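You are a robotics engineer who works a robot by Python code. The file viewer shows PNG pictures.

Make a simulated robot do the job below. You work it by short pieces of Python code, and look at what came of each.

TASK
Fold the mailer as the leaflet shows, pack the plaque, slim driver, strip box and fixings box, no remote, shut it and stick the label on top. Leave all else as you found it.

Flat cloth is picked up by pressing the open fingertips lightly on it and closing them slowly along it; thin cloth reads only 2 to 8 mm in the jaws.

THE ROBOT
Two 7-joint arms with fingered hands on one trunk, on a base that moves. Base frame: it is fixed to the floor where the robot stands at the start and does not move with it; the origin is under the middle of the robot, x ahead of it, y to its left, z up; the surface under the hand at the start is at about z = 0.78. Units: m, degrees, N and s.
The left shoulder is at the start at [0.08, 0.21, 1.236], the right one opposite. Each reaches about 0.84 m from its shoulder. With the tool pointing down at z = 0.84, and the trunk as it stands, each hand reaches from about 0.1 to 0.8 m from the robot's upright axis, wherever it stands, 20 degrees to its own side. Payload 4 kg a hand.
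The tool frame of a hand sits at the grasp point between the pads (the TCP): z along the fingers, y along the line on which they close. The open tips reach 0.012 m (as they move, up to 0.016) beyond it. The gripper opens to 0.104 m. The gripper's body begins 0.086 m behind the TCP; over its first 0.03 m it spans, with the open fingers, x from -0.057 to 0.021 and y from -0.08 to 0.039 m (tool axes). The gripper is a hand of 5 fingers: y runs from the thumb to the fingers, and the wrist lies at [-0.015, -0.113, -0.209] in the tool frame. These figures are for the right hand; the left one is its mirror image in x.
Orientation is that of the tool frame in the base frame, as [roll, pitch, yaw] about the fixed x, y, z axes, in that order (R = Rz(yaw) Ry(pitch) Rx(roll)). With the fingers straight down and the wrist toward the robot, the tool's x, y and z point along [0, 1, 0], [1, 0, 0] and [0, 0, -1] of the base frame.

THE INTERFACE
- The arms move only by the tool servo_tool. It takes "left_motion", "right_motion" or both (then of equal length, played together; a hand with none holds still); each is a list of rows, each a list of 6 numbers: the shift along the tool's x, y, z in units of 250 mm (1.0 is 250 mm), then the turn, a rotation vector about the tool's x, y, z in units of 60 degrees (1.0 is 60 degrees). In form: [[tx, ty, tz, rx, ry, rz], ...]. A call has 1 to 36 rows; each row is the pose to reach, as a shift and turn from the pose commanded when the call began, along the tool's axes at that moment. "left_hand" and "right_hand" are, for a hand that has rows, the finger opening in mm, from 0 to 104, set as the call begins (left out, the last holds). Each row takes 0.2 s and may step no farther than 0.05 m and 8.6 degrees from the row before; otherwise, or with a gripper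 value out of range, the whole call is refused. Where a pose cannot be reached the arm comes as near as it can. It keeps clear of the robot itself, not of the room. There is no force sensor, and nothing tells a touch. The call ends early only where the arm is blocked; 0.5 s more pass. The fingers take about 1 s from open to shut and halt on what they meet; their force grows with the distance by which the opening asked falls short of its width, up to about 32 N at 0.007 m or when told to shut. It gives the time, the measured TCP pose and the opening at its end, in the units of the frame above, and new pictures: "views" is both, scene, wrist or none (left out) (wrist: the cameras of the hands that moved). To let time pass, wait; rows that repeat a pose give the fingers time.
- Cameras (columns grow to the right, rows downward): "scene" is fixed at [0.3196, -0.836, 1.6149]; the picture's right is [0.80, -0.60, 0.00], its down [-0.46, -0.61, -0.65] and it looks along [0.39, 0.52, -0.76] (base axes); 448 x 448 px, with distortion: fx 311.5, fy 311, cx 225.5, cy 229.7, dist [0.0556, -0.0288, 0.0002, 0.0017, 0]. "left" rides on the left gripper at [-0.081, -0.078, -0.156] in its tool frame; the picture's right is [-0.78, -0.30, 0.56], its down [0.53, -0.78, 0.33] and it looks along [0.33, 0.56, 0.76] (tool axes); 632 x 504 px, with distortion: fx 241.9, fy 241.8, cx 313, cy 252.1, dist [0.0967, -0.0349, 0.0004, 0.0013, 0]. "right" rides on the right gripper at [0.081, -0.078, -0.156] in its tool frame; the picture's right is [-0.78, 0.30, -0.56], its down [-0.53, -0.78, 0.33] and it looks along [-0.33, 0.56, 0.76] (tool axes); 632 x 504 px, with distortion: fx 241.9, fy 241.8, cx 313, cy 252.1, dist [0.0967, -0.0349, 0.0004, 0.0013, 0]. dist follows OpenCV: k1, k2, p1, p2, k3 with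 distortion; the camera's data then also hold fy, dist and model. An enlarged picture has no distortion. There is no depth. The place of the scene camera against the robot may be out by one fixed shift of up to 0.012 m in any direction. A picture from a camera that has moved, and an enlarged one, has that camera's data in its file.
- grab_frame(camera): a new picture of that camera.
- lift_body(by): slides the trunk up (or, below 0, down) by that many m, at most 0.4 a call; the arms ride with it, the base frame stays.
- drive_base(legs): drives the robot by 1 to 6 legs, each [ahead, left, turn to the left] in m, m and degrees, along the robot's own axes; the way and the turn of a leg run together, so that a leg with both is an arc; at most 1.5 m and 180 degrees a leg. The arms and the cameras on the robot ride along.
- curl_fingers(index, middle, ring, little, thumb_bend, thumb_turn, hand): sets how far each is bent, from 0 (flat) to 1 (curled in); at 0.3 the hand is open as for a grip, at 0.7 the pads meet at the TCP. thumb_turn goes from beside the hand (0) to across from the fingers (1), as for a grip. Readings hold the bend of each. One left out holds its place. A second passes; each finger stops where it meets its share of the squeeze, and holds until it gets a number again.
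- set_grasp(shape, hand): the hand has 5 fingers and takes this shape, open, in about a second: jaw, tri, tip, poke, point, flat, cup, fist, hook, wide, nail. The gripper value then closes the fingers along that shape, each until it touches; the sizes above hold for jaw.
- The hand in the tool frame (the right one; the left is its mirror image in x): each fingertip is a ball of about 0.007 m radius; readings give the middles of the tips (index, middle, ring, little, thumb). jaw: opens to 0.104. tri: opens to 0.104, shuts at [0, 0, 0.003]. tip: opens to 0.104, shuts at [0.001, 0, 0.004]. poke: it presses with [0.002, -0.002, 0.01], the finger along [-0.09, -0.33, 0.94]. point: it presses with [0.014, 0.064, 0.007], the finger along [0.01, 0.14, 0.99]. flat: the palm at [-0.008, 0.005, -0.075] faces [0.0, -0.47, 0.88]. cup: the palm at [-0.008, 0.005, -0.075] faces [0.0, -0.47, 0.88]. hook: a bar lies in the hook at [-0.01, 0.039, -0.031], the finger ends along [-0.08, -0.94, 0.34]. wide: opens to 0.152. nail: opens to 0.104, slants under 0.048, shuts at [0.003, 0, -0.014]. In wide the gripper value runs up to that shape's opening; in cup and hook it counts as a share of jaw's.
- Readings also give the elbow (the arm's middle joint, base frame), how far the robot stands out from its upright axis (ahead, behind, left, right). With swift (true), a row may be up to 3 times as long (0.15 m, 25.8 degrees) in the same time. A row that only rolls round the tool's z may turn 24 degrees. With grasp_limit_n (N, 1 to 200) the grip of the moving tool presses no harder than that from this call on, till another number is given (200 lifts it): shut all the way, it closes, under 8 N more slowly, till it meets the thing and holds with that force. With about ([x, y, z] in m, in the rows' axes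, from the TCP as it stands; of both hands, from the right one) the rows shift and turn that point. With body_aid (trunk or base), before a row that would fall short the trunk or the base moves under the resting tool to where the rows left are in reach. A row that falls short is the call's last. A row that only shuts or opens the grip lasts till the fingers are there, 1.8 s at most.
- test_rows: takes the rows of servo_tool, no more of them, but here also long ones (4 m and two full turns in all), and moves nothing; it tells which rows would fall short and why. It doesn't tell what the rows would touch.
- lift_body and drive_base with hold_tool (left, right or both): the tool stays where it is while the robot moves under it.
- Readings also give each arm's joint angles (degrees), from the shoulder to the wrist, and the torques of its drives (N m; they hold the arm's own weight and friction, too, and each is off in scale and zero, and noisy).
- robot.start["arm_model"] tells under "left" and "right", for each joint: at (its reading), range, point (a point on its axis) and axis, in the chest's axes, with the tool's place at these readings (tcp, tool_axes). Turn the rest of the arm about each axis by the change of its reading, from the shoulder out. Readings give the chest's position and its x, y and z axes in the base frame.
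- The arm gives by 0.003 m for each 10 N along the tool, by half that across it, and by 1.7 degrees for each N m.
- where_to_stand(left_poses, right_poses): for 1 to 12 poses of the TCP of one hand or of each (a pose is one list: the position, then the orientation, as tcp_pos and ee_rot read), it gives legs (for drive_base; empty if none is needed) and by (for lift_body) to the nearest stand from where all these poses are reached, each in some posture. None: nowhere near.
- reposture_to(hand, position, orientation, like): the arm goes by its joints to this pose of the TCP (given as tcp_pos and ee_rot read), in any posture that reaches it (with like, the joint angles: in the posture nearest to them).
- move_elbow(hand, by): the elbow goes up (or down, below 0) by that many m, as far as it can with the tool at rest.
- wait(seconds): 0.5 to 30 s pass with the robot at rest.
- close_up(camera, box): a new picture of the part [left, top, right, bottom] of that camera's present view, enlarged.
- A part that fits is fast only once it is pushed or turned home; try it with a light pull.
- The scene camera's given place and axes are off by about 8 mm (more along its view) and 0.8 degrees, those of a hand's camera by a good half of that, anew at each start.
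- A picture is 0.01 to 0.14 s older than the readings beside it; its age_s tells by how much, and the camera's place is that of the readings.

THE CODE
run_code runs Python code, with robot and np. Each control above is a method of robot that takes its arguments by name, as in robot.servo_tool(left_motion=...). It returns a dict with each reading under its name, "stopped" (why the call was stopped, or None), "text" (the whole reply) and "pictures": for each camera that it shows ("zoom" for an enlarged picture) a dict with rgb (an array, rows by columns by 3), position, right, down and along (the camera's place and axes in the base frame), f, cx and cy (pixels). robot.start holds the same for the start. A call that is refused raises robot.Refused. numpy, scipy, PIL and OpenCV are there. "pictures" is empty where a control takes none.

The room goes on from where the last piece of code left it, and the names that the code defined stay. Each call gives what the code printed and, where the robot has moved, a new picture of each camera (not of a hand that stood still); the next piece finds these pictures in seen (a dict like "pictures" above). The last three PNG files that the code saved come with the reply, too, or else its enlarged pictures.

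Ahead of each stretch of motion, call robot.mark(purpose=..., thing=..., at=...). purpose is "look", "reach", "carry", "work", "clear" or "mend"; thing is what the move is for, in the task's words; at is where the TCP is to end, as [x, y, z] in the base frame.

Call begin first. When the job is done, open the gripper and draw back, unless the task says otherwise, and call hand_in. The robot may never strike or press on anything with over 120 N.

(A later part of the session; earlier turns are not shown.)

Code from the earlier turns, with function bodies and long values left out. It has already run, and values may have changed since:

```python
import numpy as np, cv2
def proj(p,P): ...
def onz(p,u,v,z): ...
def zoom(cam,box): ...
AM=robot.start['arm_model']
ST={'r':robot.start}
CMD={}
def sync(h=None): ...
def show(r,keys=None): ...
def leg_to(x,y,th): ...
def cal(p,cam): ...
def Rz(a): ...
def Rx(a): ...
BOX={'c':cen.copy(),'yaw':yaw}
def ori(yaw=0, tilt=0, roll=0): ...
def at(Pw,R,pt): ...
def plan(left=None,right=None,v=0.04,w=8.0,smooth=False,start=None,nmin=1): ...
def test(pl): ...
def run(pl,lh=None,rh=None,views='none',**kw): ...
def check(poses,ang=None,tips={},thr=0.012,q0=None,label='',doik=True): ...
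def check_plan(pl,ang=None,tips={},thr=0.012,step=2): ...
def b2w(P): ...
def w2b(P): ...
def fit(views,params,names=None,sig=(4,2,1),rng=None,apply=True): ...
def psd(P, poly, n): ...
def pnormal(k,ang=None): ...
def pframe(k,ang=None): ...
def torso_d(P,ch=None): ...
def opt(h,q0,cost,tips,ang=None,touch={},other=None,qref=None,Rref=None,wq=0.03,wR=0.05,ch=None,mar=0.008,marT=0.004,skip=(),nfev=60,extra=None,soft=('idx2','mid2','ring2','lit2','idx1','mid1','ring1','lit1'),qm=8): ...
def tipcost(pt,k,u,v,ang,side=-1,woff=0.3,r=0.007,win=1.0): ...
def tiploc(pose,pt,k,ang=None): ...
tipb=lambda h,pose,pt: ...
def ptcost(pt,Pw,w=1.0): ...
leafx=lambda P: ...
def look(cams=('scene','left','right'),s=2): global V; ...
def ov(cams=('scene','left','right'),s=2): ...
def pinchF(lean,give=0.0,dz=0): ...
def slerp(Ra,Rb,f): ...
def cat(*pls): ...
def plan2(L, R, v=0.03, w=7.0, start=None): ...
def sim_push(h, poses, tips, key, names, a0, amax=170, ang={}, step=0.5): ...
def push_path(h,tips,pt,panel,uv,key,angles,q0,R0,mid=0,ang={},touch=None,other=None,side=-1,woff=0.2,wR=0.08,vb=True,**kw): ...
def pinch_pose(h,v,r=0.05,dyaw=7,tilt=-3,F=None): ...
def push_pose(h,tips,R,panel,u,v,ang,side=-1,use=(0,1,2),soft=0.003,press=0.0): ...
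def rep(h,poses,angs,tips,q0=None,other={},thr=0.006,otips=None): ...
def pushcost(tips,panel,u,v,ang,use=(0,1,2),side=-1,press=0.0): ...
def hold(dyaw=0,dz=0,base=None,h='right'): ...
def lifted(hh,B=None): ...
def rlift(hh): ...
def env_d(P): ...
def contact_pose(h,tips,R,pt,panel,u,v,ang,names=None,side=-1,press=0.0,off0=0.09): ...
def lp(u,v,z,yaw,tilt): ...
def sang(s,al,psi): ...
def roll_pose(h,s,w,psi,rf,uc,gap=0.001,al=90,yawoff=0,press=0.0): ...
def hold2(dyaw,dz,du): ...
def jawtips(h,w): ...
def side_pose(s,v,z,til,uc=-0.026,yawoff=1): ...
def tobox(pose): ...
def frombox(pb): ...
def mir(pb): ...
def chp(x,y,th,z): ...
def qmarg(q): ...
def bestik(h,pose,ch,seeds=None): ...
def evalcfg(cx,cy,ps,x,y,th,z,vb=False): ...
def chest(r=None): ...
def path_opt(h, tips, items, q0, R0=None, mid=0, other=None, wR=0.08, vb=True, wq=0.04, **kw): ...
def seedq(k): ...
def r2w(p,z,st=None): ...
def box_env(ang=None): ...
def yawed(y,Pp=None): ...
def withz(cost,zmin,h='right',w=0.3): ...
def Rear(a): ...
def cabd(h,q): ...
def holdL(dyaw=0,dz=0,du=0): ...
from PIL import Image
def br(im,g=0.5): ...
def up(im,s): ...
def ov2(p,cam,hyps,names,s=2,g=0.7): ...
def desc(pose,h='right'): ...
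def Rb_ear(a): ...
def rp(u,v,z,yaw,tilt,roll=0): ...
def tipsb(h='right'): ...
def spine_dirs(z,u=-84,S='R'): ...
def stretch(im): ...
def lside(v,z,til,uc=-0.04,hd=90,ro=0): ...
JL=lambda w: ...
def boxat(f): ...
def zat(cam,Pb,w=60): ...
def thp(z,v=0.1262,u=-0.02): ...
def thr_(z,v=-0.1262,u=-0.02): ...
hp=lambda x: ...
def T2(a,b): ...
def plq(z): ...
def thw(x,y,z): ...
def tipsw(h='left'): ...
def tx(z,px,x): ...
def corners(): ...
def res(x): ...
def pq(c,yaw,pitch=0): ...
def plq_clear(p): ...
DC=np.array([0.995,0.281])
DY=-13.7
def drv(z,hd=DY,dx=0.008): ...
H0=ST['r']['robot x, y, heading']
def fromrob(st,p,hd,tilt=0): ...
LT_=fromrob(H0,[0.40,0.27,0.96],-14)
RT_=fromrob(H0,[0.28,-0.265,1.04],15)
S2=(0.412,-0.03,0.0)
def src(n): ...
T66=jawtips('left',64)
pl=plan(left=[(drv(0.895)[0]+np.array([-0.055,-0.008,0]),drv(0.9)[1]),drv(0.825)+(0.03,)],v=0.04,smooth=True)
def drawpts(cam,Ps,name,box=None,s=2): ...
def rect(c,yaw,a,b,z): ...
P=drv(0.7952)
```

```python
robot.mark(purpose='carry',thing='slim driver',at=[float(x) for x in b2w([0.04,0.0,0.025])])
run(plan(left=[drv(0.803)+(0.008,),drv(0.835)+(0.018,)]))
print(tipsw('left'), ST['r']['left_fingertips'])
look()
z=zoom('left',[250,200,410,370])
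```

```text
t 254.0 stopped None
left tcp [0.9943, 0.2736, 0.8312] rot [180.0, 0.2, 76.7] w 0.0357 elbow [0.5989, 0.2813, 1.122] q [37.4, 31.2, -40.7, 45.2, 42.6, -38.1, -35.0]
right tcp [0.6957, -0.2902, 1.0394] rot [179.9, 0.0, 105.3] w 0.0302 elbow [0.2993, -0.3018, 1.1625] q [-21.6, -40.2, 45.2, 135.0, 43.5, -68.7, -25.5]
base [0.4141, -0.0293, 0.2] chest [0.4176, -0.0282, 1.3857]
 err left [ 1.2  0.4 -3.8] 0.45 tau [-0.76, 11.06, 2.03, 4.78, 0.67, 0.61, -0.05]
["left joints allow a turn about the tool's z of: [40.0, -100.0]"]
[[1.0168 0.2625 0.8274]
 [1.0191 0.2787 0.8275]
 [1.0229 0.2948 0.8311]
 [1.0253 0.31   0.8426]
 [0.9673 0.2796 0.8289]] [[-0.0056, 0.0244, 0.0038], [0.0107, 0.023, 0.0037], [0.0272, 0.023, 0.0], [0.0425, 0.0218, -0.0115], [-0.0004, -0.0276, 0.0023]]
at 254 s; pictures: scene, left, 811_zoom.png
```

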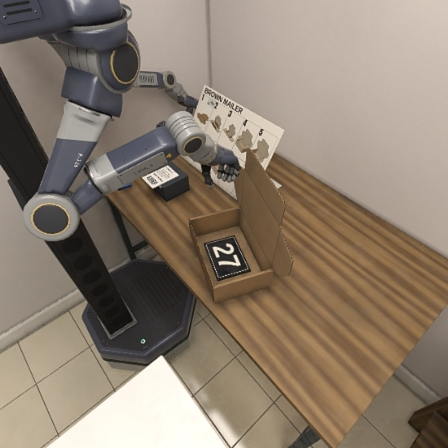

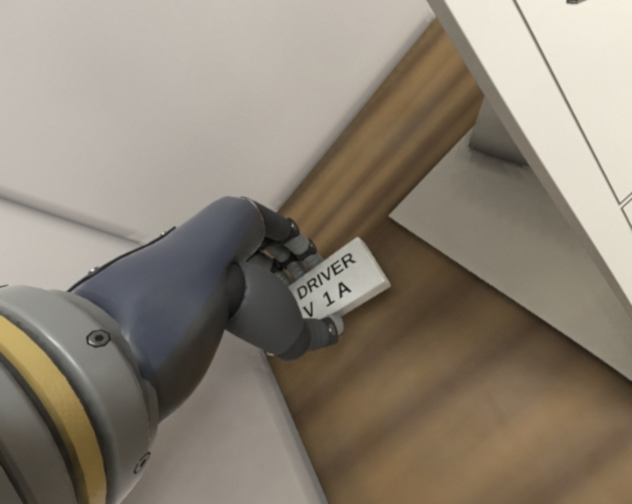

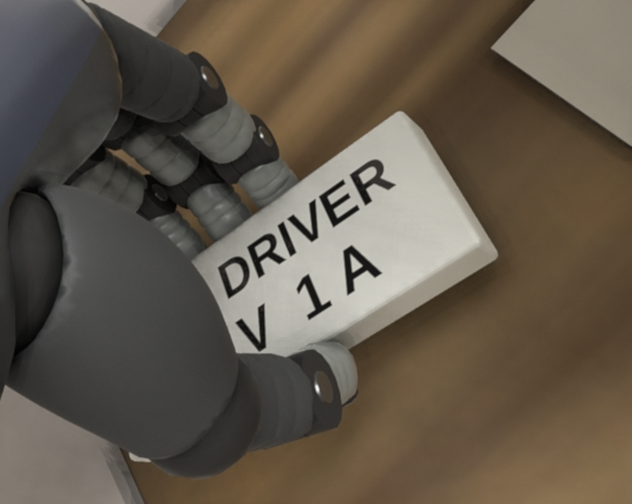

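```python
print(LT_,RT_,H0,S2)
TD=np.array(ST['r']['left_fingertips'])
Lt=fromrob(ST['r']['robot x, y, heading'],(0.40,0.25,0.96),-14)
pl=plan(left=[(drv(0.895)[0]+np.array([-0.055,-0.006,0]),drv(0.9)[1]),Lt],v=0.04,smooth=True)
Q=check_plan(pl,tips={'left':TD},thr=0.02,step=1)
test(pl)
lg=leg_to(*H0);print(lg)
def sweep(lg,Lp,Rp,tipsL,n=10):
    x0,y0,t0=ST['r']['robot x, y, heading']
    for f in np.linspace(0,1,n+1):
        d=np.radians(lg[2]*f);s=np.sinc(d/2/np.pi);v=Rz(t0+lg[2]*f/2)@np.array([lg[0]*f*s,lg[1]*f*s,0])
        M=Rz(lg[2]*f);o=np.array([x0,y0,0])
        ps={h:(o+v+M@(p[0]-o),M@p[1]) for h,p in (('left',Lp),('right',Rp))}
        check(ps,None,{'left':tipsL},0.06,None,'%.1f'%f,doik=False)
sweep(lg,Lt,CMD['right'],TD)
```

```text
(array([ 0.6804, -0.0881,  0.96  ]), array([[ 0.5461,  0.8377,  0.    ],
       [ 0.8377, -0.5461,  0.    ],
       [ 0.    ,  0.    , -1.    ]])) (array([ 0.392 , -0.5543,  1.04  ]), array([[ 0.0715,  0.9974,  0.    ],
       [ 0.9974, -0.0715,  0.    ],
       [ 0.    ,  0.    , -1.    ]])) [0.2141, -0.2123, -19.1] (0.412, -0.03, 0.0)
0 l q[45, 25, -42, 60, 36, -47, -31] el[0.57, 0.27, 1.11]; l.wristj-wallL 19; r q[-21, -40, 45, 135, 44, -68, -26] el[0.3, -0.3, 1.17]; LR arm-arm 344
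1 l q[51, 20, -43, 72, 31, -54, -31] el[0.54, 0.26, 1.1]; r q[-21, -40, 45, 135, 44, -68, -26] el[0.3, -0.3, 1.17]; LR arm-arm 341
2 l q[56, 14, -43, 82, 28, -60, -32] el[0.51, 0.24, 1.09]; r q[-21, -40, 45, 135, 44, -68, -26] el[0.3, -0.3, 1.17]; LR arm-arm 336
3 l q[60, 7, -43, 92, 25, -65, -34] el[0.49, 0.21, 1.09]; r q[-21, -40, 45, 135, 44, -68, -26] el[0.3, -0.3, 1.17]; LR arm-arm 329
4 l q[63, -1, -41, 101, 21, -70, -38] el[0.47, 0.17, 1.09]; r q[-21, -40, 45, 135, 44, -68, -26] el[0.3, -0.3, 1.17]; LR arm-arm 321
5 l q[65, -11, -39, 109, 18, -73, -44] el[0.45, 0.12, 1.09]; r q[-21, -40, 45, 135, 44, -68, -26] el[0.3, -0.3, 1.17]; LR arm-cam 303
every row is in reach
left fingertips at the last pose, as now bent (base frame): [[0.837, 0.211, 0.954], [0.841, 0.228, 0.954], [0.844, 0.243, 0.958], [0.846, 0.259, 0.97], [0.788, 0.228, 0.955]]
[-0.16803295692481482, -0.21436596400207686, -19.3]
0.0 l.wristj-wallL 57; r.ring1-lid 39; r.mid1-wL 50; r.ring0-tuck 30; LR cam-cam 368
0.1 r.ring1-lid 53; r.ring0-tuck 45; LR cam-cam 368
0.2 LR cam-cam 368
0.3 LR cam-cam 368
0.4 LR cam-cam 368
0.5 LR cam-cam 368
0.6 LR cam-cam 368
0.7 LR cam-cam 368
0.8 LR cam-cam 368
0.9 LR cam-cam 368
1.0 r.th1-cab 58; LR cam-cam 368
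at 254 s; pictures: scene
```

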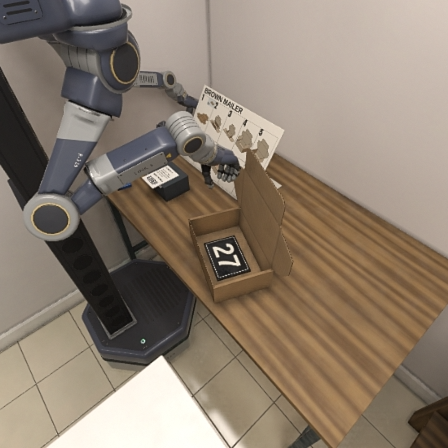

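```python
run(pl)
if not ST['r']['stopped'] and ST['r']['left_grip_width']>0.03:
    r=robot.drive_base(legs=[leg_to(*H0)]);show(r);sync()
look();ov(['scene','left'])
```

```text
t 255.8 stopped None
left tcp [0.816, 0.2213, 0.955] rot [-179.8, 0.3, 76.3] w 0.0358 elbow [0.4482, 0.1314, 1.093] q [60.3, -9.7, -35.0, 108.2, 18.9, -72.3, -42.3]
right tcp [0.6958, -0.2904, 1.0394] rot [179.8, 0.0, 105.3] w 0.0302 elbow [0.3037, -0.3005, 1.1654] q [-21.7, -40.0, 45.3, 135.0, 43.4, -68.8, -25.5]
base [0.4141, -0.0293, 0.2] chest [0.4151, -0.028, 1.3852]
 err left [ 2.8 -0.8 -5. ] 0.37 tau [-0.68, 1.63, -0.24, 5.02, 0.96, 0.37, 0.04]
["left joints allow a turn about the tool's z of: [200.0, -100.0]"]
t 258.2 stopped None
left tcp [0.6765, -0.1082, 0.9557] rot [-180.0, 0.1, 57.3] w 0.0358 elbow [0.3019, -0.0754, 1.0945] q [60.2, -9.9, -35.0, 108.3, 18.6, -72.1, -42.4]
right tcp [0.3955, -0.5541, 1.0396] rot [179.8, -0.2, 86.4] w 0.0302 elbow [0.0225, -0.4356, 1.1628] q [-21.8, -40.0, 45.3, 135.0, 43.4, -68.8, -25.5]
base [0.218, -0.2118, -18.7] chest [0.2165, -0.2148, 1.3854]
at 258 s; pictures: scene, right, left, s.png, l.png
```

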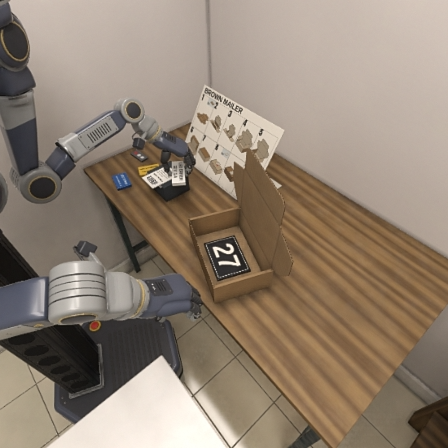

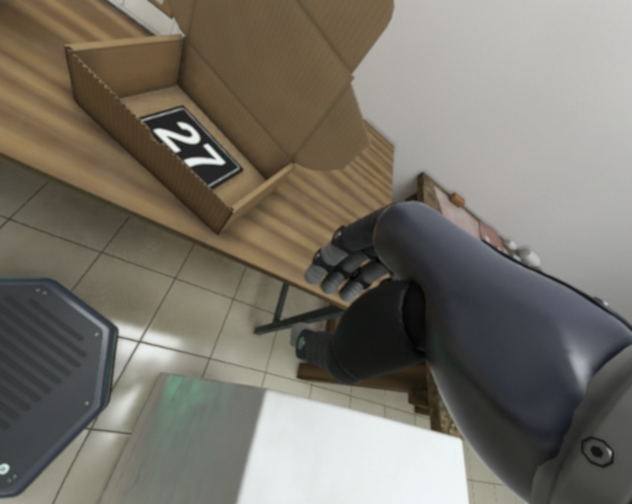

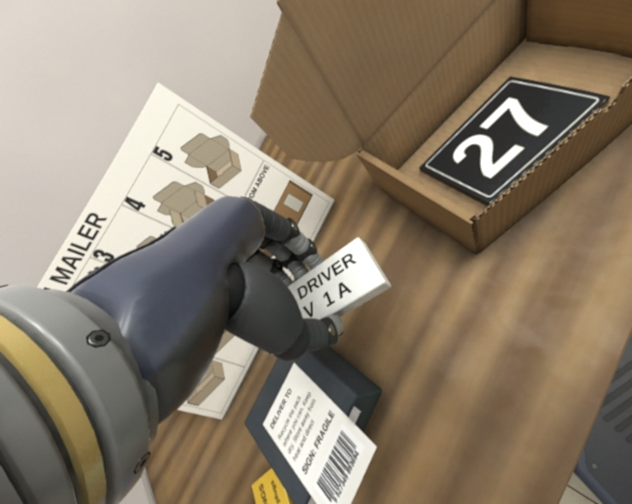

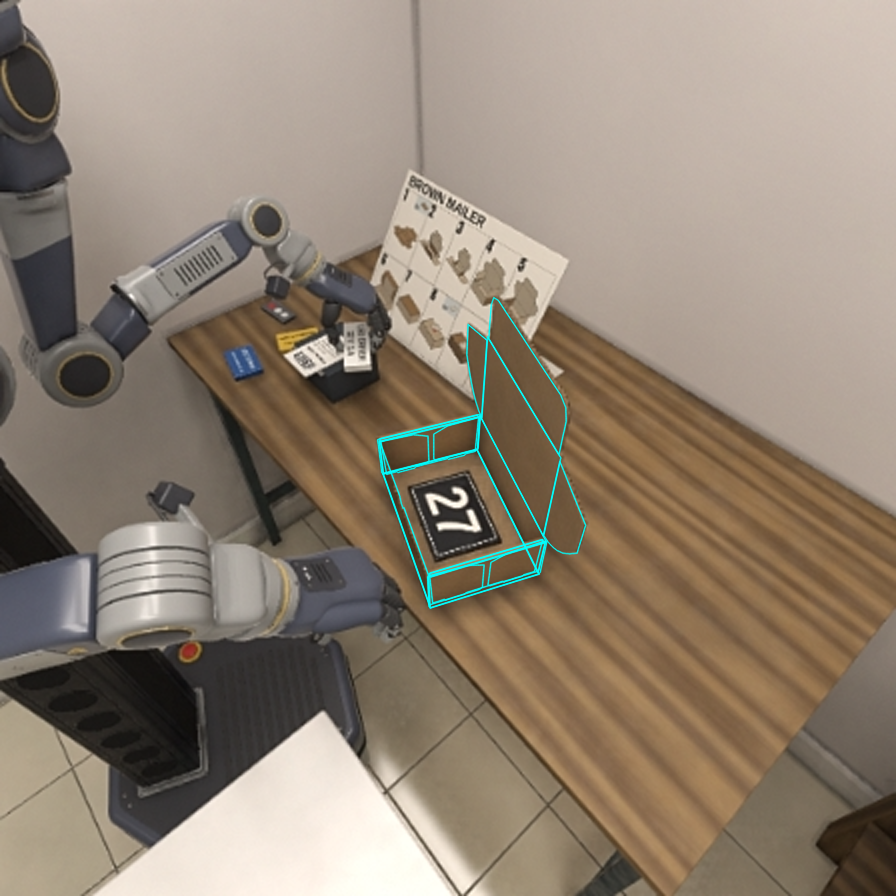

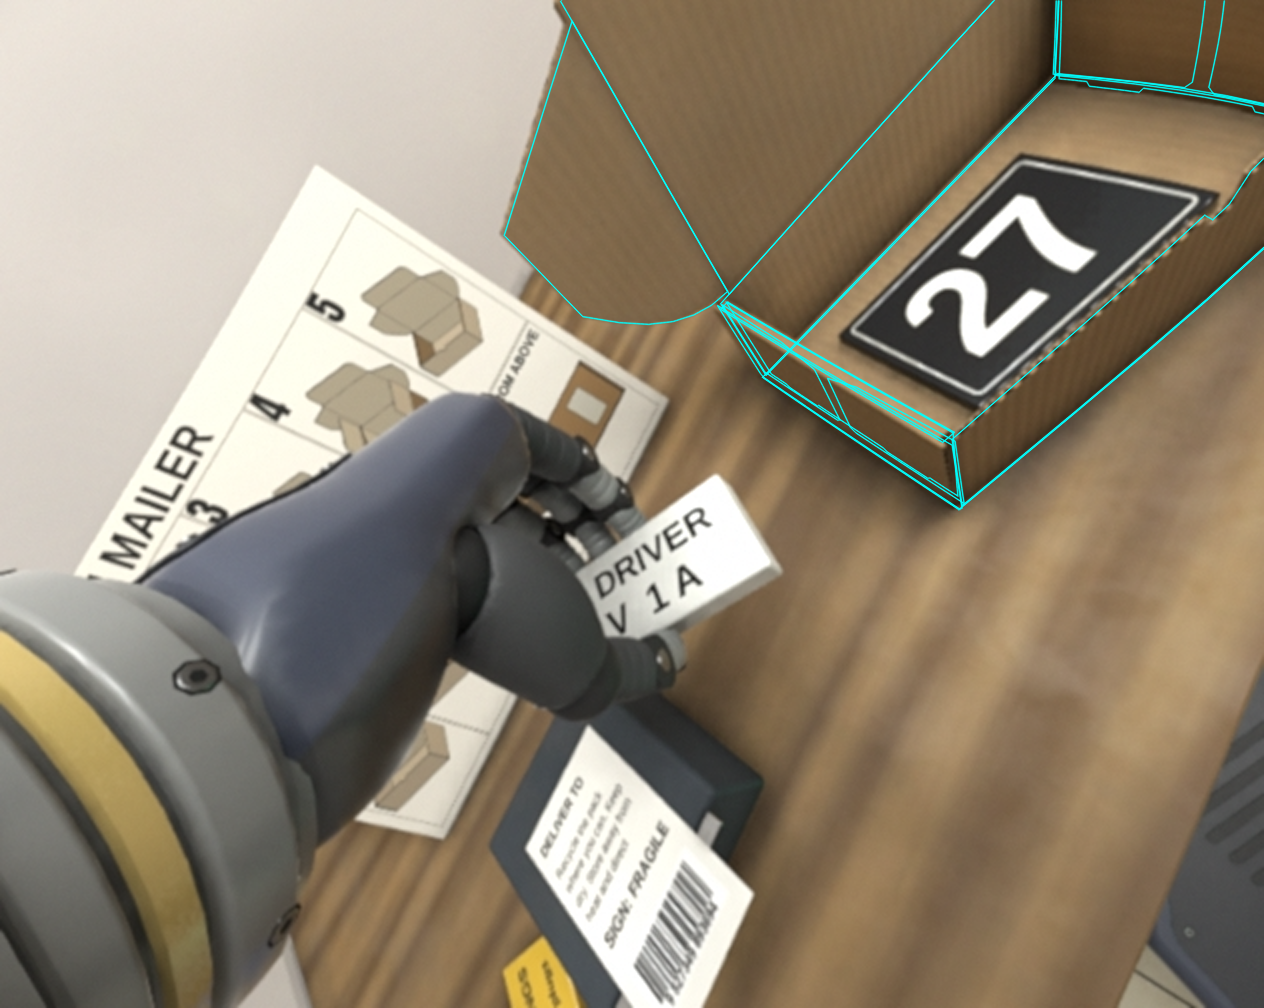

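```python
fit([(V[c],c) for c in V],['x','y','yaw'],apply=False)
# plaque corners from left cam
q=cal(V['left'],'left')
for px in [(1021,155),(1218,194),(841,337)]:
    print((w2b(onz(q,(px[0]+.5)/2-.5,(px[1]+.5)/2-.5,0.7935))*1000).round(1))
def place(u,v,z,hd,pt): 
    Pw=b2w([u/1e3,v/1e3,0]);Pw[2]=z
    return at(Pw,ori(BOX['yaw']+hd,0,0),pt)
PD=[0.008,-0.002,0.0121]
A=place(0,110,0.925,-50,PD);Bq=place(0,-30,0.905,-85,PD);C=place(0,-54,0.86,-90,PD);D=place(0,-54,0.812,-90,PD)
pl=plan(left=[A,Bq,C+(0.03,),D+(0.025,)],v=0.04,smooth=True)
Q=check_plan(pl,tips={'left':TD},thr=0.03,step=1)
test(pl)
```

```text
fit [ 0.6691 -0.3819  0.7825] {'yaw': -18.6, 'roll': 0.0, 'pitch': 0.0} {} 2875.9
[ 52.  -64.5  11. ]
[-54.4 -64.4  11. ]
[51.1 83.2 11. ]
0 l q[57, -5, -41, 104, 20, -71, -40] el[0.32, -0.06, 1.09]; r q[-22, -40, 45, 135, 43, -69, -25] el[0.02, -0.44, 1.16]; LR arm-arm 318
1 l q[53, 1, -46, 99, 23, -70, -38] el[0.34, -0.03, 1.09]; r q[-22, -40, 45, 135, 43, -69, -25] el[0.02, -0.44, 1.16]; LR arm-arm 324
2 l q[48, 7, -50, 94, 27, -68, -37] el[0.37, -0.02, 1.09]; r q[-22, -40, 45, 135, 43, -69, -25] el[0.02, -0.44, 1.16]; LR cam-cam 328
3 l q[42, 14, -53, 89, 32, -66, -36] el[0.4, -0.0, 1.09]; r q[-22, -40, 45, 135, 43, -69, -25] el[0.02, -0.44, 1.16]; LR cam-cam 320
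4 l q[36, 20, -55, 83, 38, -64, -37] el[0.44, 0.0, 1.1]; l.lit0-lid 28; r q[-22, -40, 45, 135, 43, -69, -25] el[0.02, -0.44, 1.16]; LR cam-palm 307
5 l q[30, 25, -57, 78, 44, -63, -40] el[0.47, -0.0, 1.11]; l.lit0-lid 25; r q[-22, -40, 45, 135, 43, -69, -25] el[0.02, -0.44, 1.16]; LR cam-palm 292
6 l q[23, 29, -57, 73, 49, -61, -43] el[0.49, -0.01, 1.12]; l.palm-lid 27; r q[-22, -40, 45, 135, 43, -69, -25] el[0.02, -0.44, 1.16]; LR palm-idx0 271
7 l q[17, 33, -58, 68, 54, -61, -48] el[0.51, -0.03, 1.13]; r q[-22, -40, 45, 135, 43, -69, -25] el[0.02, -0.44, 1.16]; LR palm-idx0 245
8 l q[11, 37, -58, 62, 60, -60, -55] el[0.53, -0.05, 1.14]; r q[-22, -40, 45, 135, 43, -69, -25] el[0.02, -0.44, 1.16]; LR palm-mid0 225
9 l q[6, 39, -57, 55, 65, -58, -61] el[0.54, -0.06, 1.15]; r q[-22, -40, 45, 135, 43, -69, -25] el[0.02, -0.44, 1.16]; LR palm-mid0 217
10 l q[0, 40, -56, 45, 70, -55, -69] el[0.54, -0.08, 1.15]; l.mid1-sR 26; l.mid1-iR 26; l.wristj-tuck 26; r q[-22, -40, 45, 135, 43, -69, -25] el[0.02, -0.44, 1.16]; LR palm-idx1 220
11 l q[-3, 40, -54, 39, 72, -52, -74] el[0.53, -0.09, 1.15]; l.mid1-eFR 26; l.mid1-eBR 25; l.mid0-oR 20; l.mid0-sR 16; l.mid0-iR 16; l.wristj-lid 27; l.wristj-tuck 26; r q[-22, -40, 45, 135, 43, -69, -25] el[0.02, -0.44, 1.16]; LR palm-idx1 230
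12 l q[-6, 41, -52, 31, 76, -49, -80] el[0.53, -0.11, 1.15]; l.mid0-eFR 17; l.mid0-eBR 16; l.mid0-oR 18; l.mid0-sR 16; l.mid0-iR 13; l.wristj-lid 26; l.wristj-tuck 26; r q[-22, -40, 45, 135, 43, -69, -25] el[0.02, -0.44, 1.16]; LR palm-idx2 242
every row is in reach
left fingertips at the last pose, as now bent (base frame): [[0.631, -0.454, 0.82], [0.647, -0.459, 0.82], [0.662, -0.463, 0.824], [0.677, -0.466, 0.836], [0.652, -0.406, 0.821]]
at 258 s; pictures: scene
```

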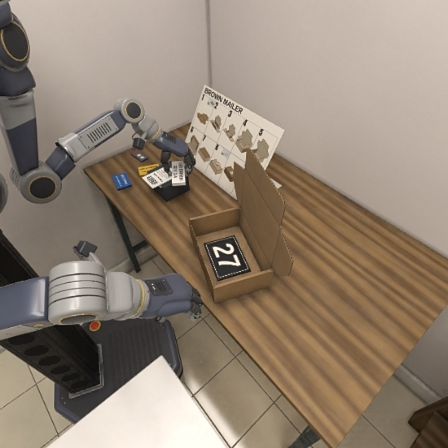

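```python
print(AM['left']['range'])
A=place(-5,110,0.925,-50,PD);Bq=place(-5,-25,0.905,-85,PD);C=place(-2,-47,0.86,-90,PD);D=place(-1,-47,0.812,-90,PD);E=place(-1,-47,0.7935,-90,PD)
pl=plan(left=[A,Bq,C+(0.03,),D+(0.025,)],v=0.04,smooth=True)
Q=check_plan(cat(pl,{'left':[E]}),tips={'left':TD},thr=0.02,step=3)
test(cat(pl,{'left':[E]}))
```

```text
[[-107.0, 107.0], [-66.0, 124.0], [-147.0, 147.0], [2.0, 147.0], [-164.0, 164.0], [-115.0, 115.0], [-172.0, 172.0]]
0 l q[57, -5, -41, 104, 20, -71, -40] el[0.32, -0.06, 1.09]; r q[-22, -40, 45, 135, 43, -69, -25] el[0.02, -0.44, 1.16]; LR arm-arm 318
3 l q[44, 13, -54, 90, 31, -67, -36] el[0.4, -0.0, 1.09]; r q[-22, -40, 45, 135, 43, -69, -25] el[0.02, -0.44, 1.16]; LR cam-cam 317
6 l q[26, 29, -60, 75, 49, -61, -43] el[0.49, -0.01, 1.12]; r q[-22, -40, 45, 135, 43, -69, -25] el[0.02, -0.44, 1.16]; LR palm-idx0 270
9 l q[8, 39, -60, 56, 66, -58, -60] el[0.54, -0.06, 1.15]; r q[-22, -40, 45, 135, 43, -69, -25] el[0.02, -0.44, 1.16]; LR palm-idx1 219
12 l q[-4, 40, -56, 33, 78, -49, -79] el[0.54, -0.1, 1.15]; r q[-22, -40, 45, 135, 43, -69, -25] el[0.02, -0.44, 1.16]; LR palm-idx2 245
13 l q[-8, 41, -53, 26, 82, -47, -85] el[0.53, -0.11, 1.15]; l.idx2-table 14; l.idx2-base 12; r q[-22, -40, 45, 135, 43, -69, -25] el[0.02, -0.44, 1.16]; LR palm-idx2 255
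every row is in reach
left fingertips at the last pose, as now bent (base frame): [[0.632, -0.447, 0.801], [0.648, -0.452, 0.801], [0.664, -0.456, 0.805], [0.678, -0.459, 0.817], [0.653, -0.399, 0.802]]
at 258 s; pictures: scene
```

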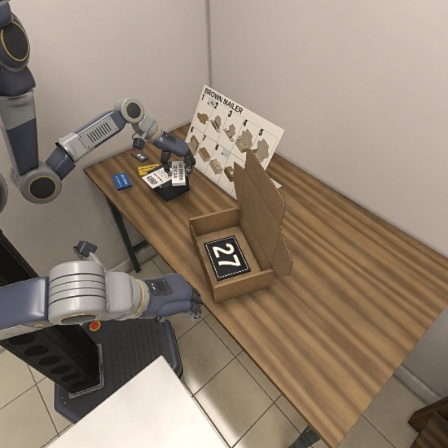

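```python
robot.mark(purpose='carry',thing='slim driver',at=[float(x) for x in E[0]])
run(pl)
print(tipsb('left').round(1))
look();ov(['left'])
```

```text
t 262.0 stopped None
left tcp [0.6449, -0.4264, 0.8253] rot [-179.9, 0.1, -18.1] w 0.0357 elbow [0.5313, -0.0935, 1.1397] q [-4.7, 38.8, -50.0, 34.7, 72.0, -50.7, -78.3]
right tcp [0.3968, -0.5546, 1.038] rot [179.8, -0.2, 86.4] w 0.0302 elbow [0.0218, -0.4331, 1.1639] q [-21.6, -40.2, 45.3, 135.1, 43.5, -68.8, -25.5]
base [0.2181, -0.2117, -18.7] chest [0.2177, -0.2154, 1.3851]
 err left [0.9 0.6 1.2] 0.18 tau [-0.18, 11.99, 1.94, 4.04, 1.12, 0.04, -0.02]
["left joints allow a turn about the tool's z of: [20.0, -140.0]"]
[[-13.9 -72.6  39. ]
 [  2.9 -73.   40.2]
 [ 18.9 -71.1  42.7]
 [ 34.3 -69.5  54.5]
 [ -8.8 -20.6  40.5]]
at 262 s; pictures: scene, left, l.png
```

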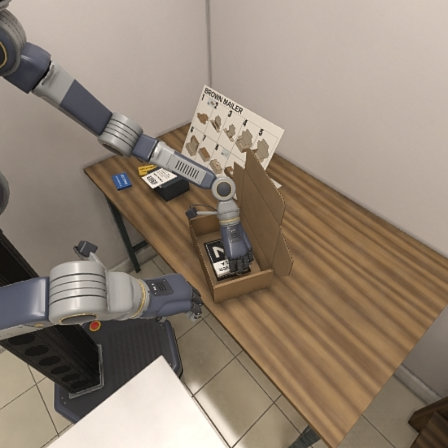

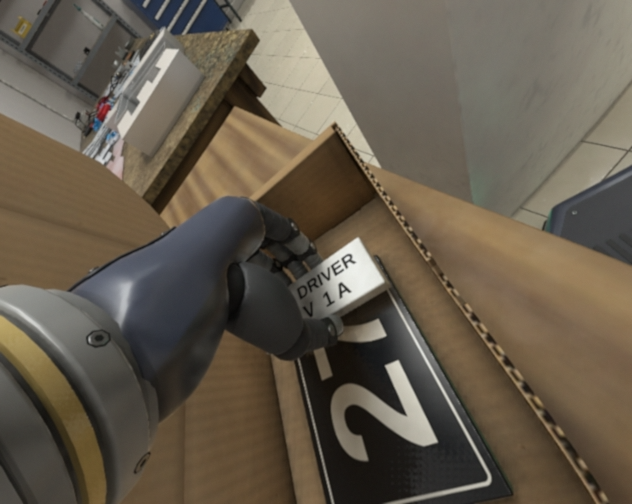

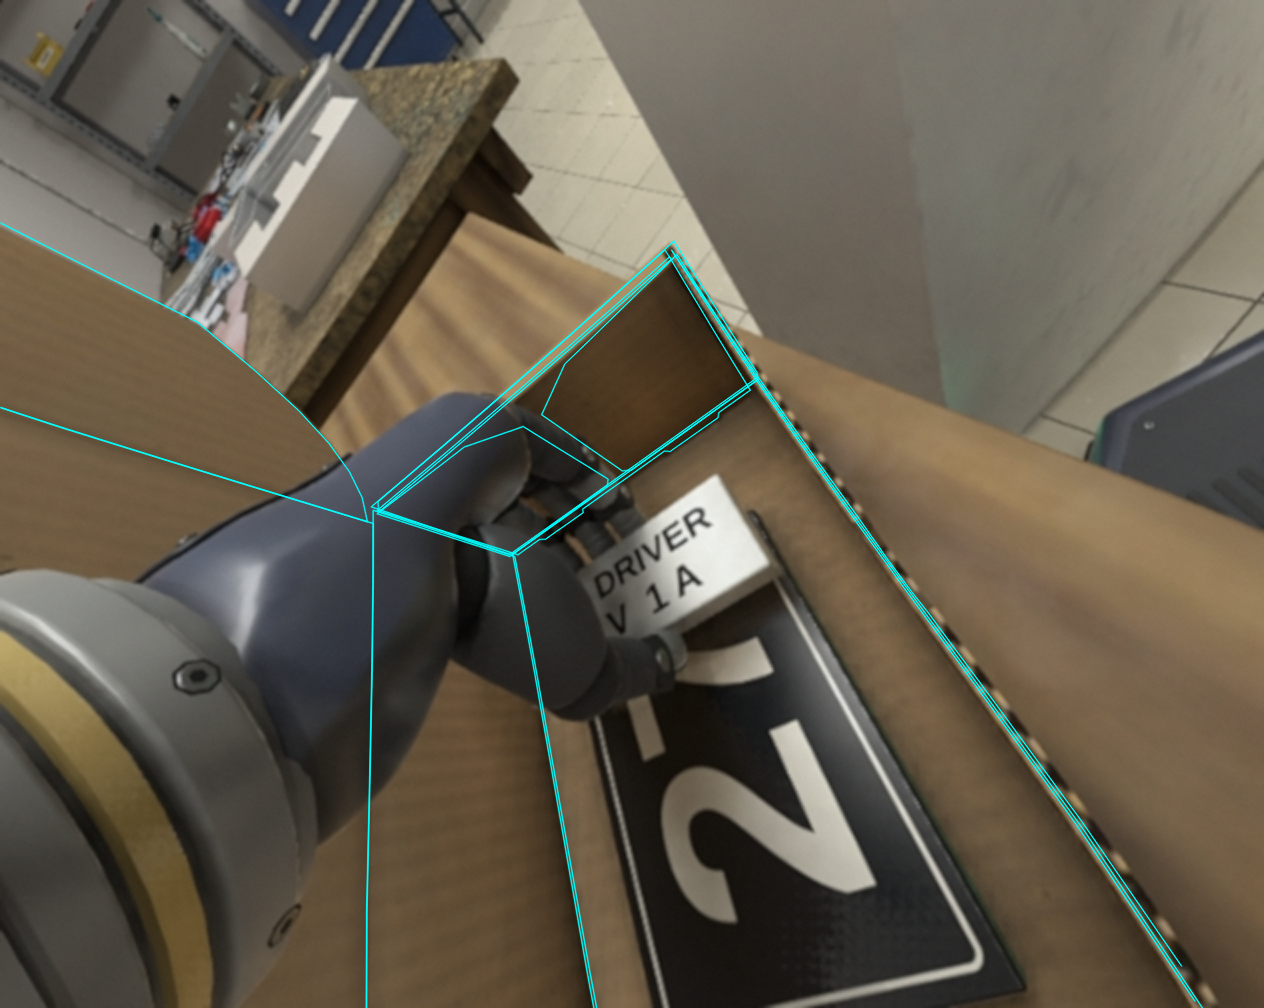

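```python
E=place(-1,-47,0.7922,-90,PD)
run(plan(left=[E],v=0.008))
robot.mark(purpose='clear',thing='slim driver',at=[float(x) for x in place(-2,-40,0.90,-88,PD)[0]])
run({'left':[E]},lh=56)
print(tipsb('left').round(1))
SC=np.mean([(0.5975,0.2084),(0.5829,0.1258),(0.5293,0.1346),(0.5427,0.2176)],0);print(SC)
def strp(z,hd=-10,c=None): 
    c=SC if c is None else c
    return at([c[0],c[1],z],ori(hd,0,0),[0.006,0,0])
T76=jawtips('left',76)
W=[place(-3,-44,0.86,-90,PD)+(0.03,),place(-10,-10,0.905,-84,PD),(np.array([0.60,-0.10,0.93]),ori(-58,0,0)),(np.array([0.555,0.11,0.90]),ori(-18,0,0)),strp(0.835)+(0.03,)]
pl=plan(left=W,v=0.045,smooth=True)
Q=check_plan(cat(pl,{'left':[strp(0.7925)]}),tips={'left':T76},thr=0.025,step=2)
test(cat(pl,{'left':[strp(0.7925)]}))
```

```text
t 263.0 stopped None
left tcp [0.6453, -0.4265, 0.8059] rot [-179.9, 0.1, -18.1] w 0.0356 elbow [0.5285, -0.1085, 1.1457] q [-8.5, 39.7, -47.5, 27.4, 75.6, -48.5, -84.1]
right tcp [0.3967, -0.5546, 1.0381] rot [179.8, -0.2, 86.4] w 0.0302 elbow [0.0218, -0.4331, 1.1639] q [-21.6, -40.2, 45.3, 135.1, 43.5, -68.8, -25.5]
base [0.2181, -0.2117, -18.7] chest [0.2176, -0.2154, 1.3851]
 err left [1.3 0.5 1.6] 0.18 tau [-0.23, 11.54, 1.52, 3.81, 0.97, 0.05, -0.06]
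["left joints allow a turn about the tool's z of: [10.0, -140.0]"]
t 264.2 stopped None
left tcp [0.6454, -0.4267, 0.8049] rot [-179.9, 0.1, -18.1] w 0.0568 elbow [0.5285, -0.1085, 1.1457] q [-8.7, 39.8, -47.4, 27.1, 75.8, -48.3, -84.3]
right tcp [0.3968, -0.5545, 1.0381] rot [179.8, -0.2, 86.4] w 0.0302 elbow [0.0218, -0.4331, 1.1639] q [-21.6, -40.2, 45.3, 135.1, 43.5, -68.8, -25.5]
base [0.2181, -0.2117, -18.7] chest [0.2176, -0.2153, 1.3851]
 err left [1.4 0.3 0.6] 0.18 tau [-0.39, 11.06, 1.61, 4.41, 0.86, 0.01, 0.05]
["left joints allow a turn about the tool's z of: [10.0, -140.0]"]
[[-13.5 -84.1  18.1]
 [  3.3 -83.1  18. ]
 [ 20.2 -83.4  22.7]
 [ 35.4 -85.6  34.1]
 [ -8.2 -10.5  18.8]]
[0.5631 0.1716]
0 l q[-4, 39, -50, 37, 71, -52, -77] el[0.53, -0.09, 1.14]; l.mid1-eFR 16; l.mid1-eBR 16; l.mid0-oR 15; l.mid0-sR 10; l.mid0-iR 11; r q[-22, -40, 45, 135, 43, -69, -25] el[0.02, -0.44, 1.16]; LR palm-idx1 241
2 l q[9, 36, -55, 59, 61, -61, -61] el[0.52, -0.05, 1.14]; r q[-22, -40, 45, 135, 43, -69, -25] el[0.02, -0.44, 1.16]; LR palm-idx1 224
4 l q[30, 23, -58, 79, 48, -67, -52] el[0.46, -0.0, 1.1]; r q[-22, -40, 45, 135, 43, -69, -25] el[0.02, -0.44, 1.16]; LR palm-idx0 262
6 l q[56, 1, -57, 96, 33, -77, -61] el[0.34, -0.03, 1.09]; r q[-22, -40, 45, 135, 43, -69, -25] el[0.02, -0.44, 1.16]; LR idx0-idx1 321
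8 l q[71, -17, -41, 106, 26, -86, -79] el[0.29, -0.11, 1.1]; r q[-22, -40, 45, 135, 43, -69, -25] el[0.02, -0.44, 1.16]; LR arm-cam 275
10 l q[78, -20, -25, 110, 29, -89, -86] el[0.29, -0.14, 1.11]; r q[-22, -40, 45, 135, 43, -69, -25] el[0.02, -0.44, 1.16]; LR arm-cam 247
12 l q[85, -17, -12, 107, 34, -91, -89] el[0.31, -0.14, 1.1]; r q[-22, -40, 45, 135, 43, -69, -25] el[0.02, -0.44, 1.16]; LR arm-cam 251
14 l q[90, -12, -6, 101, 36, -86, -87] el[0.33, -0.12, 1.1]; r q[-22, -40, 45, 135, 43, -69, -25] el[0.02, -0.44, 1.16]; LR arm-cam 271
16 l q[92, -6, -4, 89, 37, -79, -88] el[0.34, -0.09, 1.09]; r q[-22, -40, 45, 135, 43, -69, -25] el[0.02, -0.44, 1.16]; LR arm-cam 300
18 l q[92, -2, -5, 72, 40, -67, -94] el[0.35, -0.07, 1.09]; l.mid2-table 0; l.idx2-strip 10; l.mid1-fix 12; r q[-22, -40, 45, 135, 43, -69, -25] el[0.02, -0.44, 1.16]; LR arm-arm 318
every row is in reach
left fingertips at the last pose, as now bent (base frame): [[0.596, 0.155, 0.789], [0.599, 0.172, 0.789], [0.602, 0.188, 0.793], [0.607, 0.203, 0.805], [0.526, 0.173, 0.79]]
at 264 s; pictures: scene, left
```

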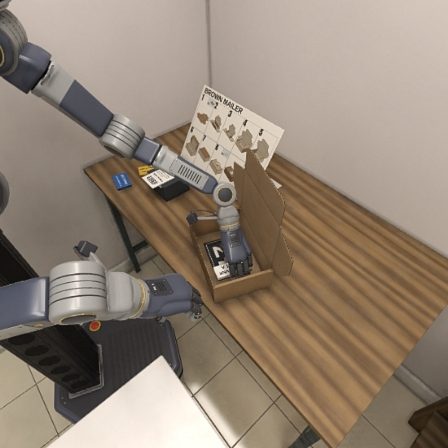

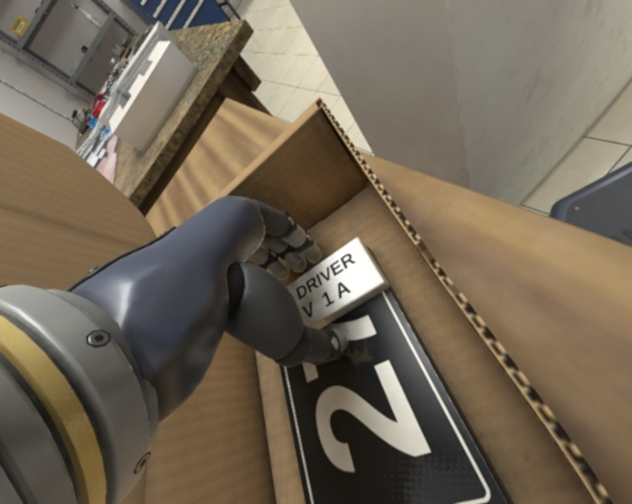

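```python
robot.mark(purpose='reach',thing='strip box',at=[float(x) for x in strp(0.7925)[0]])
W=[place(-3,-42,0.86,-90,PD)+(0.03,),place(-10,-10,0.905,-84,PD),(np.array([0.60,-0.10,0.925]),ori(-58,0,0)),(np.array([0.558,0.11,0.895]),ori(-18,0,0)),strp(0.825)+(0.03,)]
pl=plan(left=W,v=0.045,smooth=True)
run(pl,lh=76)
print(tipsw('left'))
look()
drawpts('left',[(rect(SC,-10,0.028,0.042,0.791),(0,255,0)),(np.c_[[(0.7309,0.1744),(0.7138,0.1267),(0.6333,0.153),(0.6515,0.2026)],[0.794]*4],(255,0,0))],'l.png')
```

```text
t 268.6 stopped None
left tcp [0.5634, 0.1661, 0.8265] rot [-179.9, 0.1, 79.9] w 0.0773 elbow [0.3439, -0.0726, 1.087] q [85.4, -3.3, 1.5, 79.6, 38.3, -72.3, -89.0]
right tcp [0.396, -0.5535, 1.0388] rot [179.8, -0.1, 86.4] w 0.0302 elbow [0.0221, -0.433, 1.1646] q [-21.8, -40.0, 45.3, 135.0, 43.4, -68.9, -25.4]
base [0.2181, -0.2117, -18.7] chest [0.2173, -0.2129, 1.3854]
 err left [1.3 0.4 1.5] 0.17 tau [-0.46, 2.81, 0.06, 4.87, 1.19, 0.04, -0.03]
["left joints allow a turn about the tool's z of: [130.0, -70.0]"]
[[0.6064 0.1525 0.8227]
 [0.6097 0.1691 0.8226]
 [0.6125 0.1862 0.8268]
 [0.6168 0.2008 0.84  ]
 [0.5182 0.1746 0.8235]]
at 269 s; pictures: scene, left, l.png
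```

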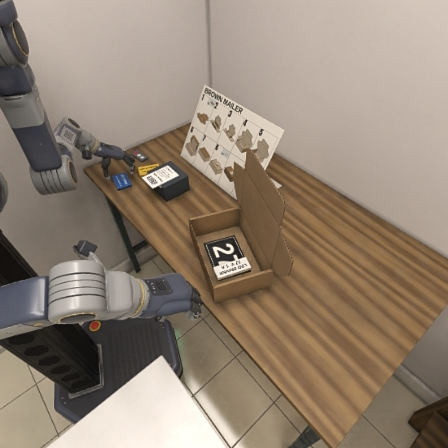

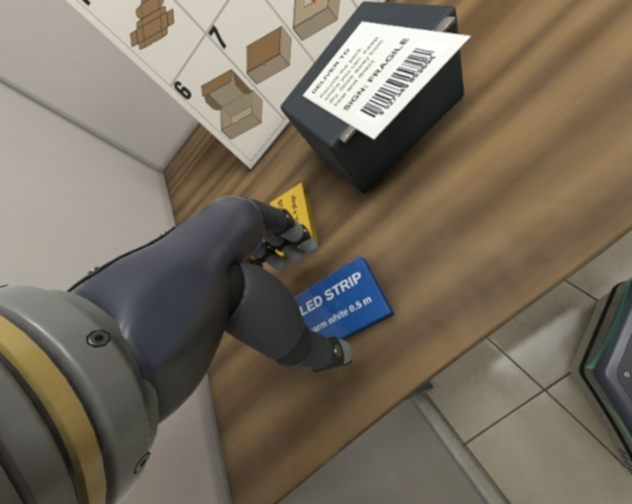

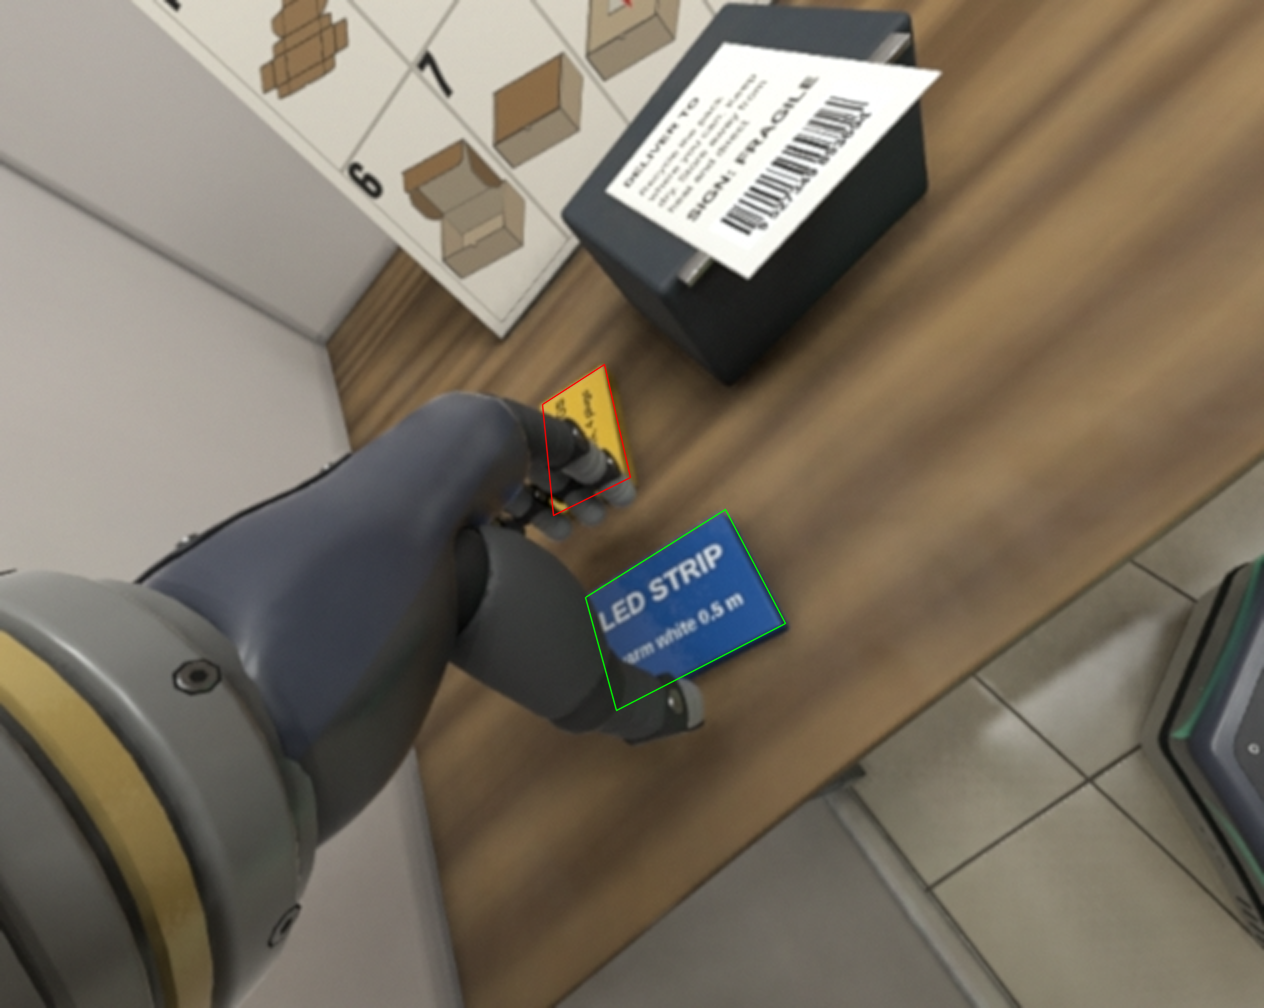

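```python
LABV=[(V['left'],zoom('left',[280,0,490,168]),zoom('left',[320,100,400,164]),zoom('left',[410,0,490,64]))]
P=strp(0.7903)
run(plan(left=[P],v=0.018))
print(tipsw('left'))
if tipsw('left')[:2,2].max()<0.7895:
    run({'left':[P]},lh=0,grasp_limit_n=15)
    print(tipsw('left'), ST['r']['left_fingertips'])
```

```text
t 269.8 stopped None
left tcp [0.5642, 0.1654, 0.7922] rot [-179.9, 0.1, 79.8] w 0.0773 elbow [0.3482, -0.0681, 1.0836] q [84.9, -1.8, 1.9, 71.7, 39.8, -67.2, -93.4]
right tcp [0.396, -0.5534, 1.0389] rot [179.8, -0.1, 86.4] w 0.0302 elbow [0.0221, -0.433, 1.1646] q [-21.8, -40.0, 45.3, 135.0, 43.4, -68.9, -25.4]
base [0.2181, -0.2117, -18.7] chest [0.2174, -0.2127, 1.3854]
 err left [ 2.1 -0.3  1.9] 0.25 tau [-0.35, 3.04, 0.25, 4.85, 1.12, -0.11, 0.01]
["left joints allow a turn about the tool's z of: [130.0, -60.0]"]
[[0.6072 0.1518 0.7884]
 [0.6105 0.1683 0.7883]
 [0.6133 0.1854 0.7925]
 [0.6177 0.2    0.8057]
 [0.519  0.1739 0.7892]]
t 271.5 stopped None
left tcp [0.5644, 0.1653, 0.7919] rot [-180.0, 0.1, 79.9] w 0.0494 elbow [0.3482, -0.0681, 1.0836] q [84.9, -1.8, 1.9, 71.6, 39.8, -67.2, -93.4]
right tcp [0.396, -0.5534, 1.0389] rot [179.8, -0.1, 86.4] w 0.0302 elbow [0.0221, -0.433, 1.1646] q [-21.8, -40.0, 45.3, 135.0, 43.4, -68.9, -25.4]
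base [0.2181, -0.2117, -18.7] chest [0.2173, -0.2128, 1.3855]
 err left [ 2.3 -0.4  1.6] 0.14 tau [-0.89, 3.58, 0.36, 3.96, 0.84, 0.11, -0.08]
["left joints allow a turn about the tool's z of: [130.0, -60.0]"]
[[0.5921 0.1552 0.7876]
 [0.594  0.171  0.7879]
 [0.5989 0.1872 0.7922]
 [0.5969 0.2023 0.8037]
 [0.5281 0.172  0.7885]] [[-0.0051, 0.029, 0.0043], [0.0108, 0.0281, 0.004], [0.0276, 0.0301, -0.0003], [0.0421, 0.0255, -0.0119], [0.0002, -0.0369, 0.0034]]
at 272 s; pictures: scene, left, 839_zoom.png, 840_zoom.png, 841_zoom.png
```

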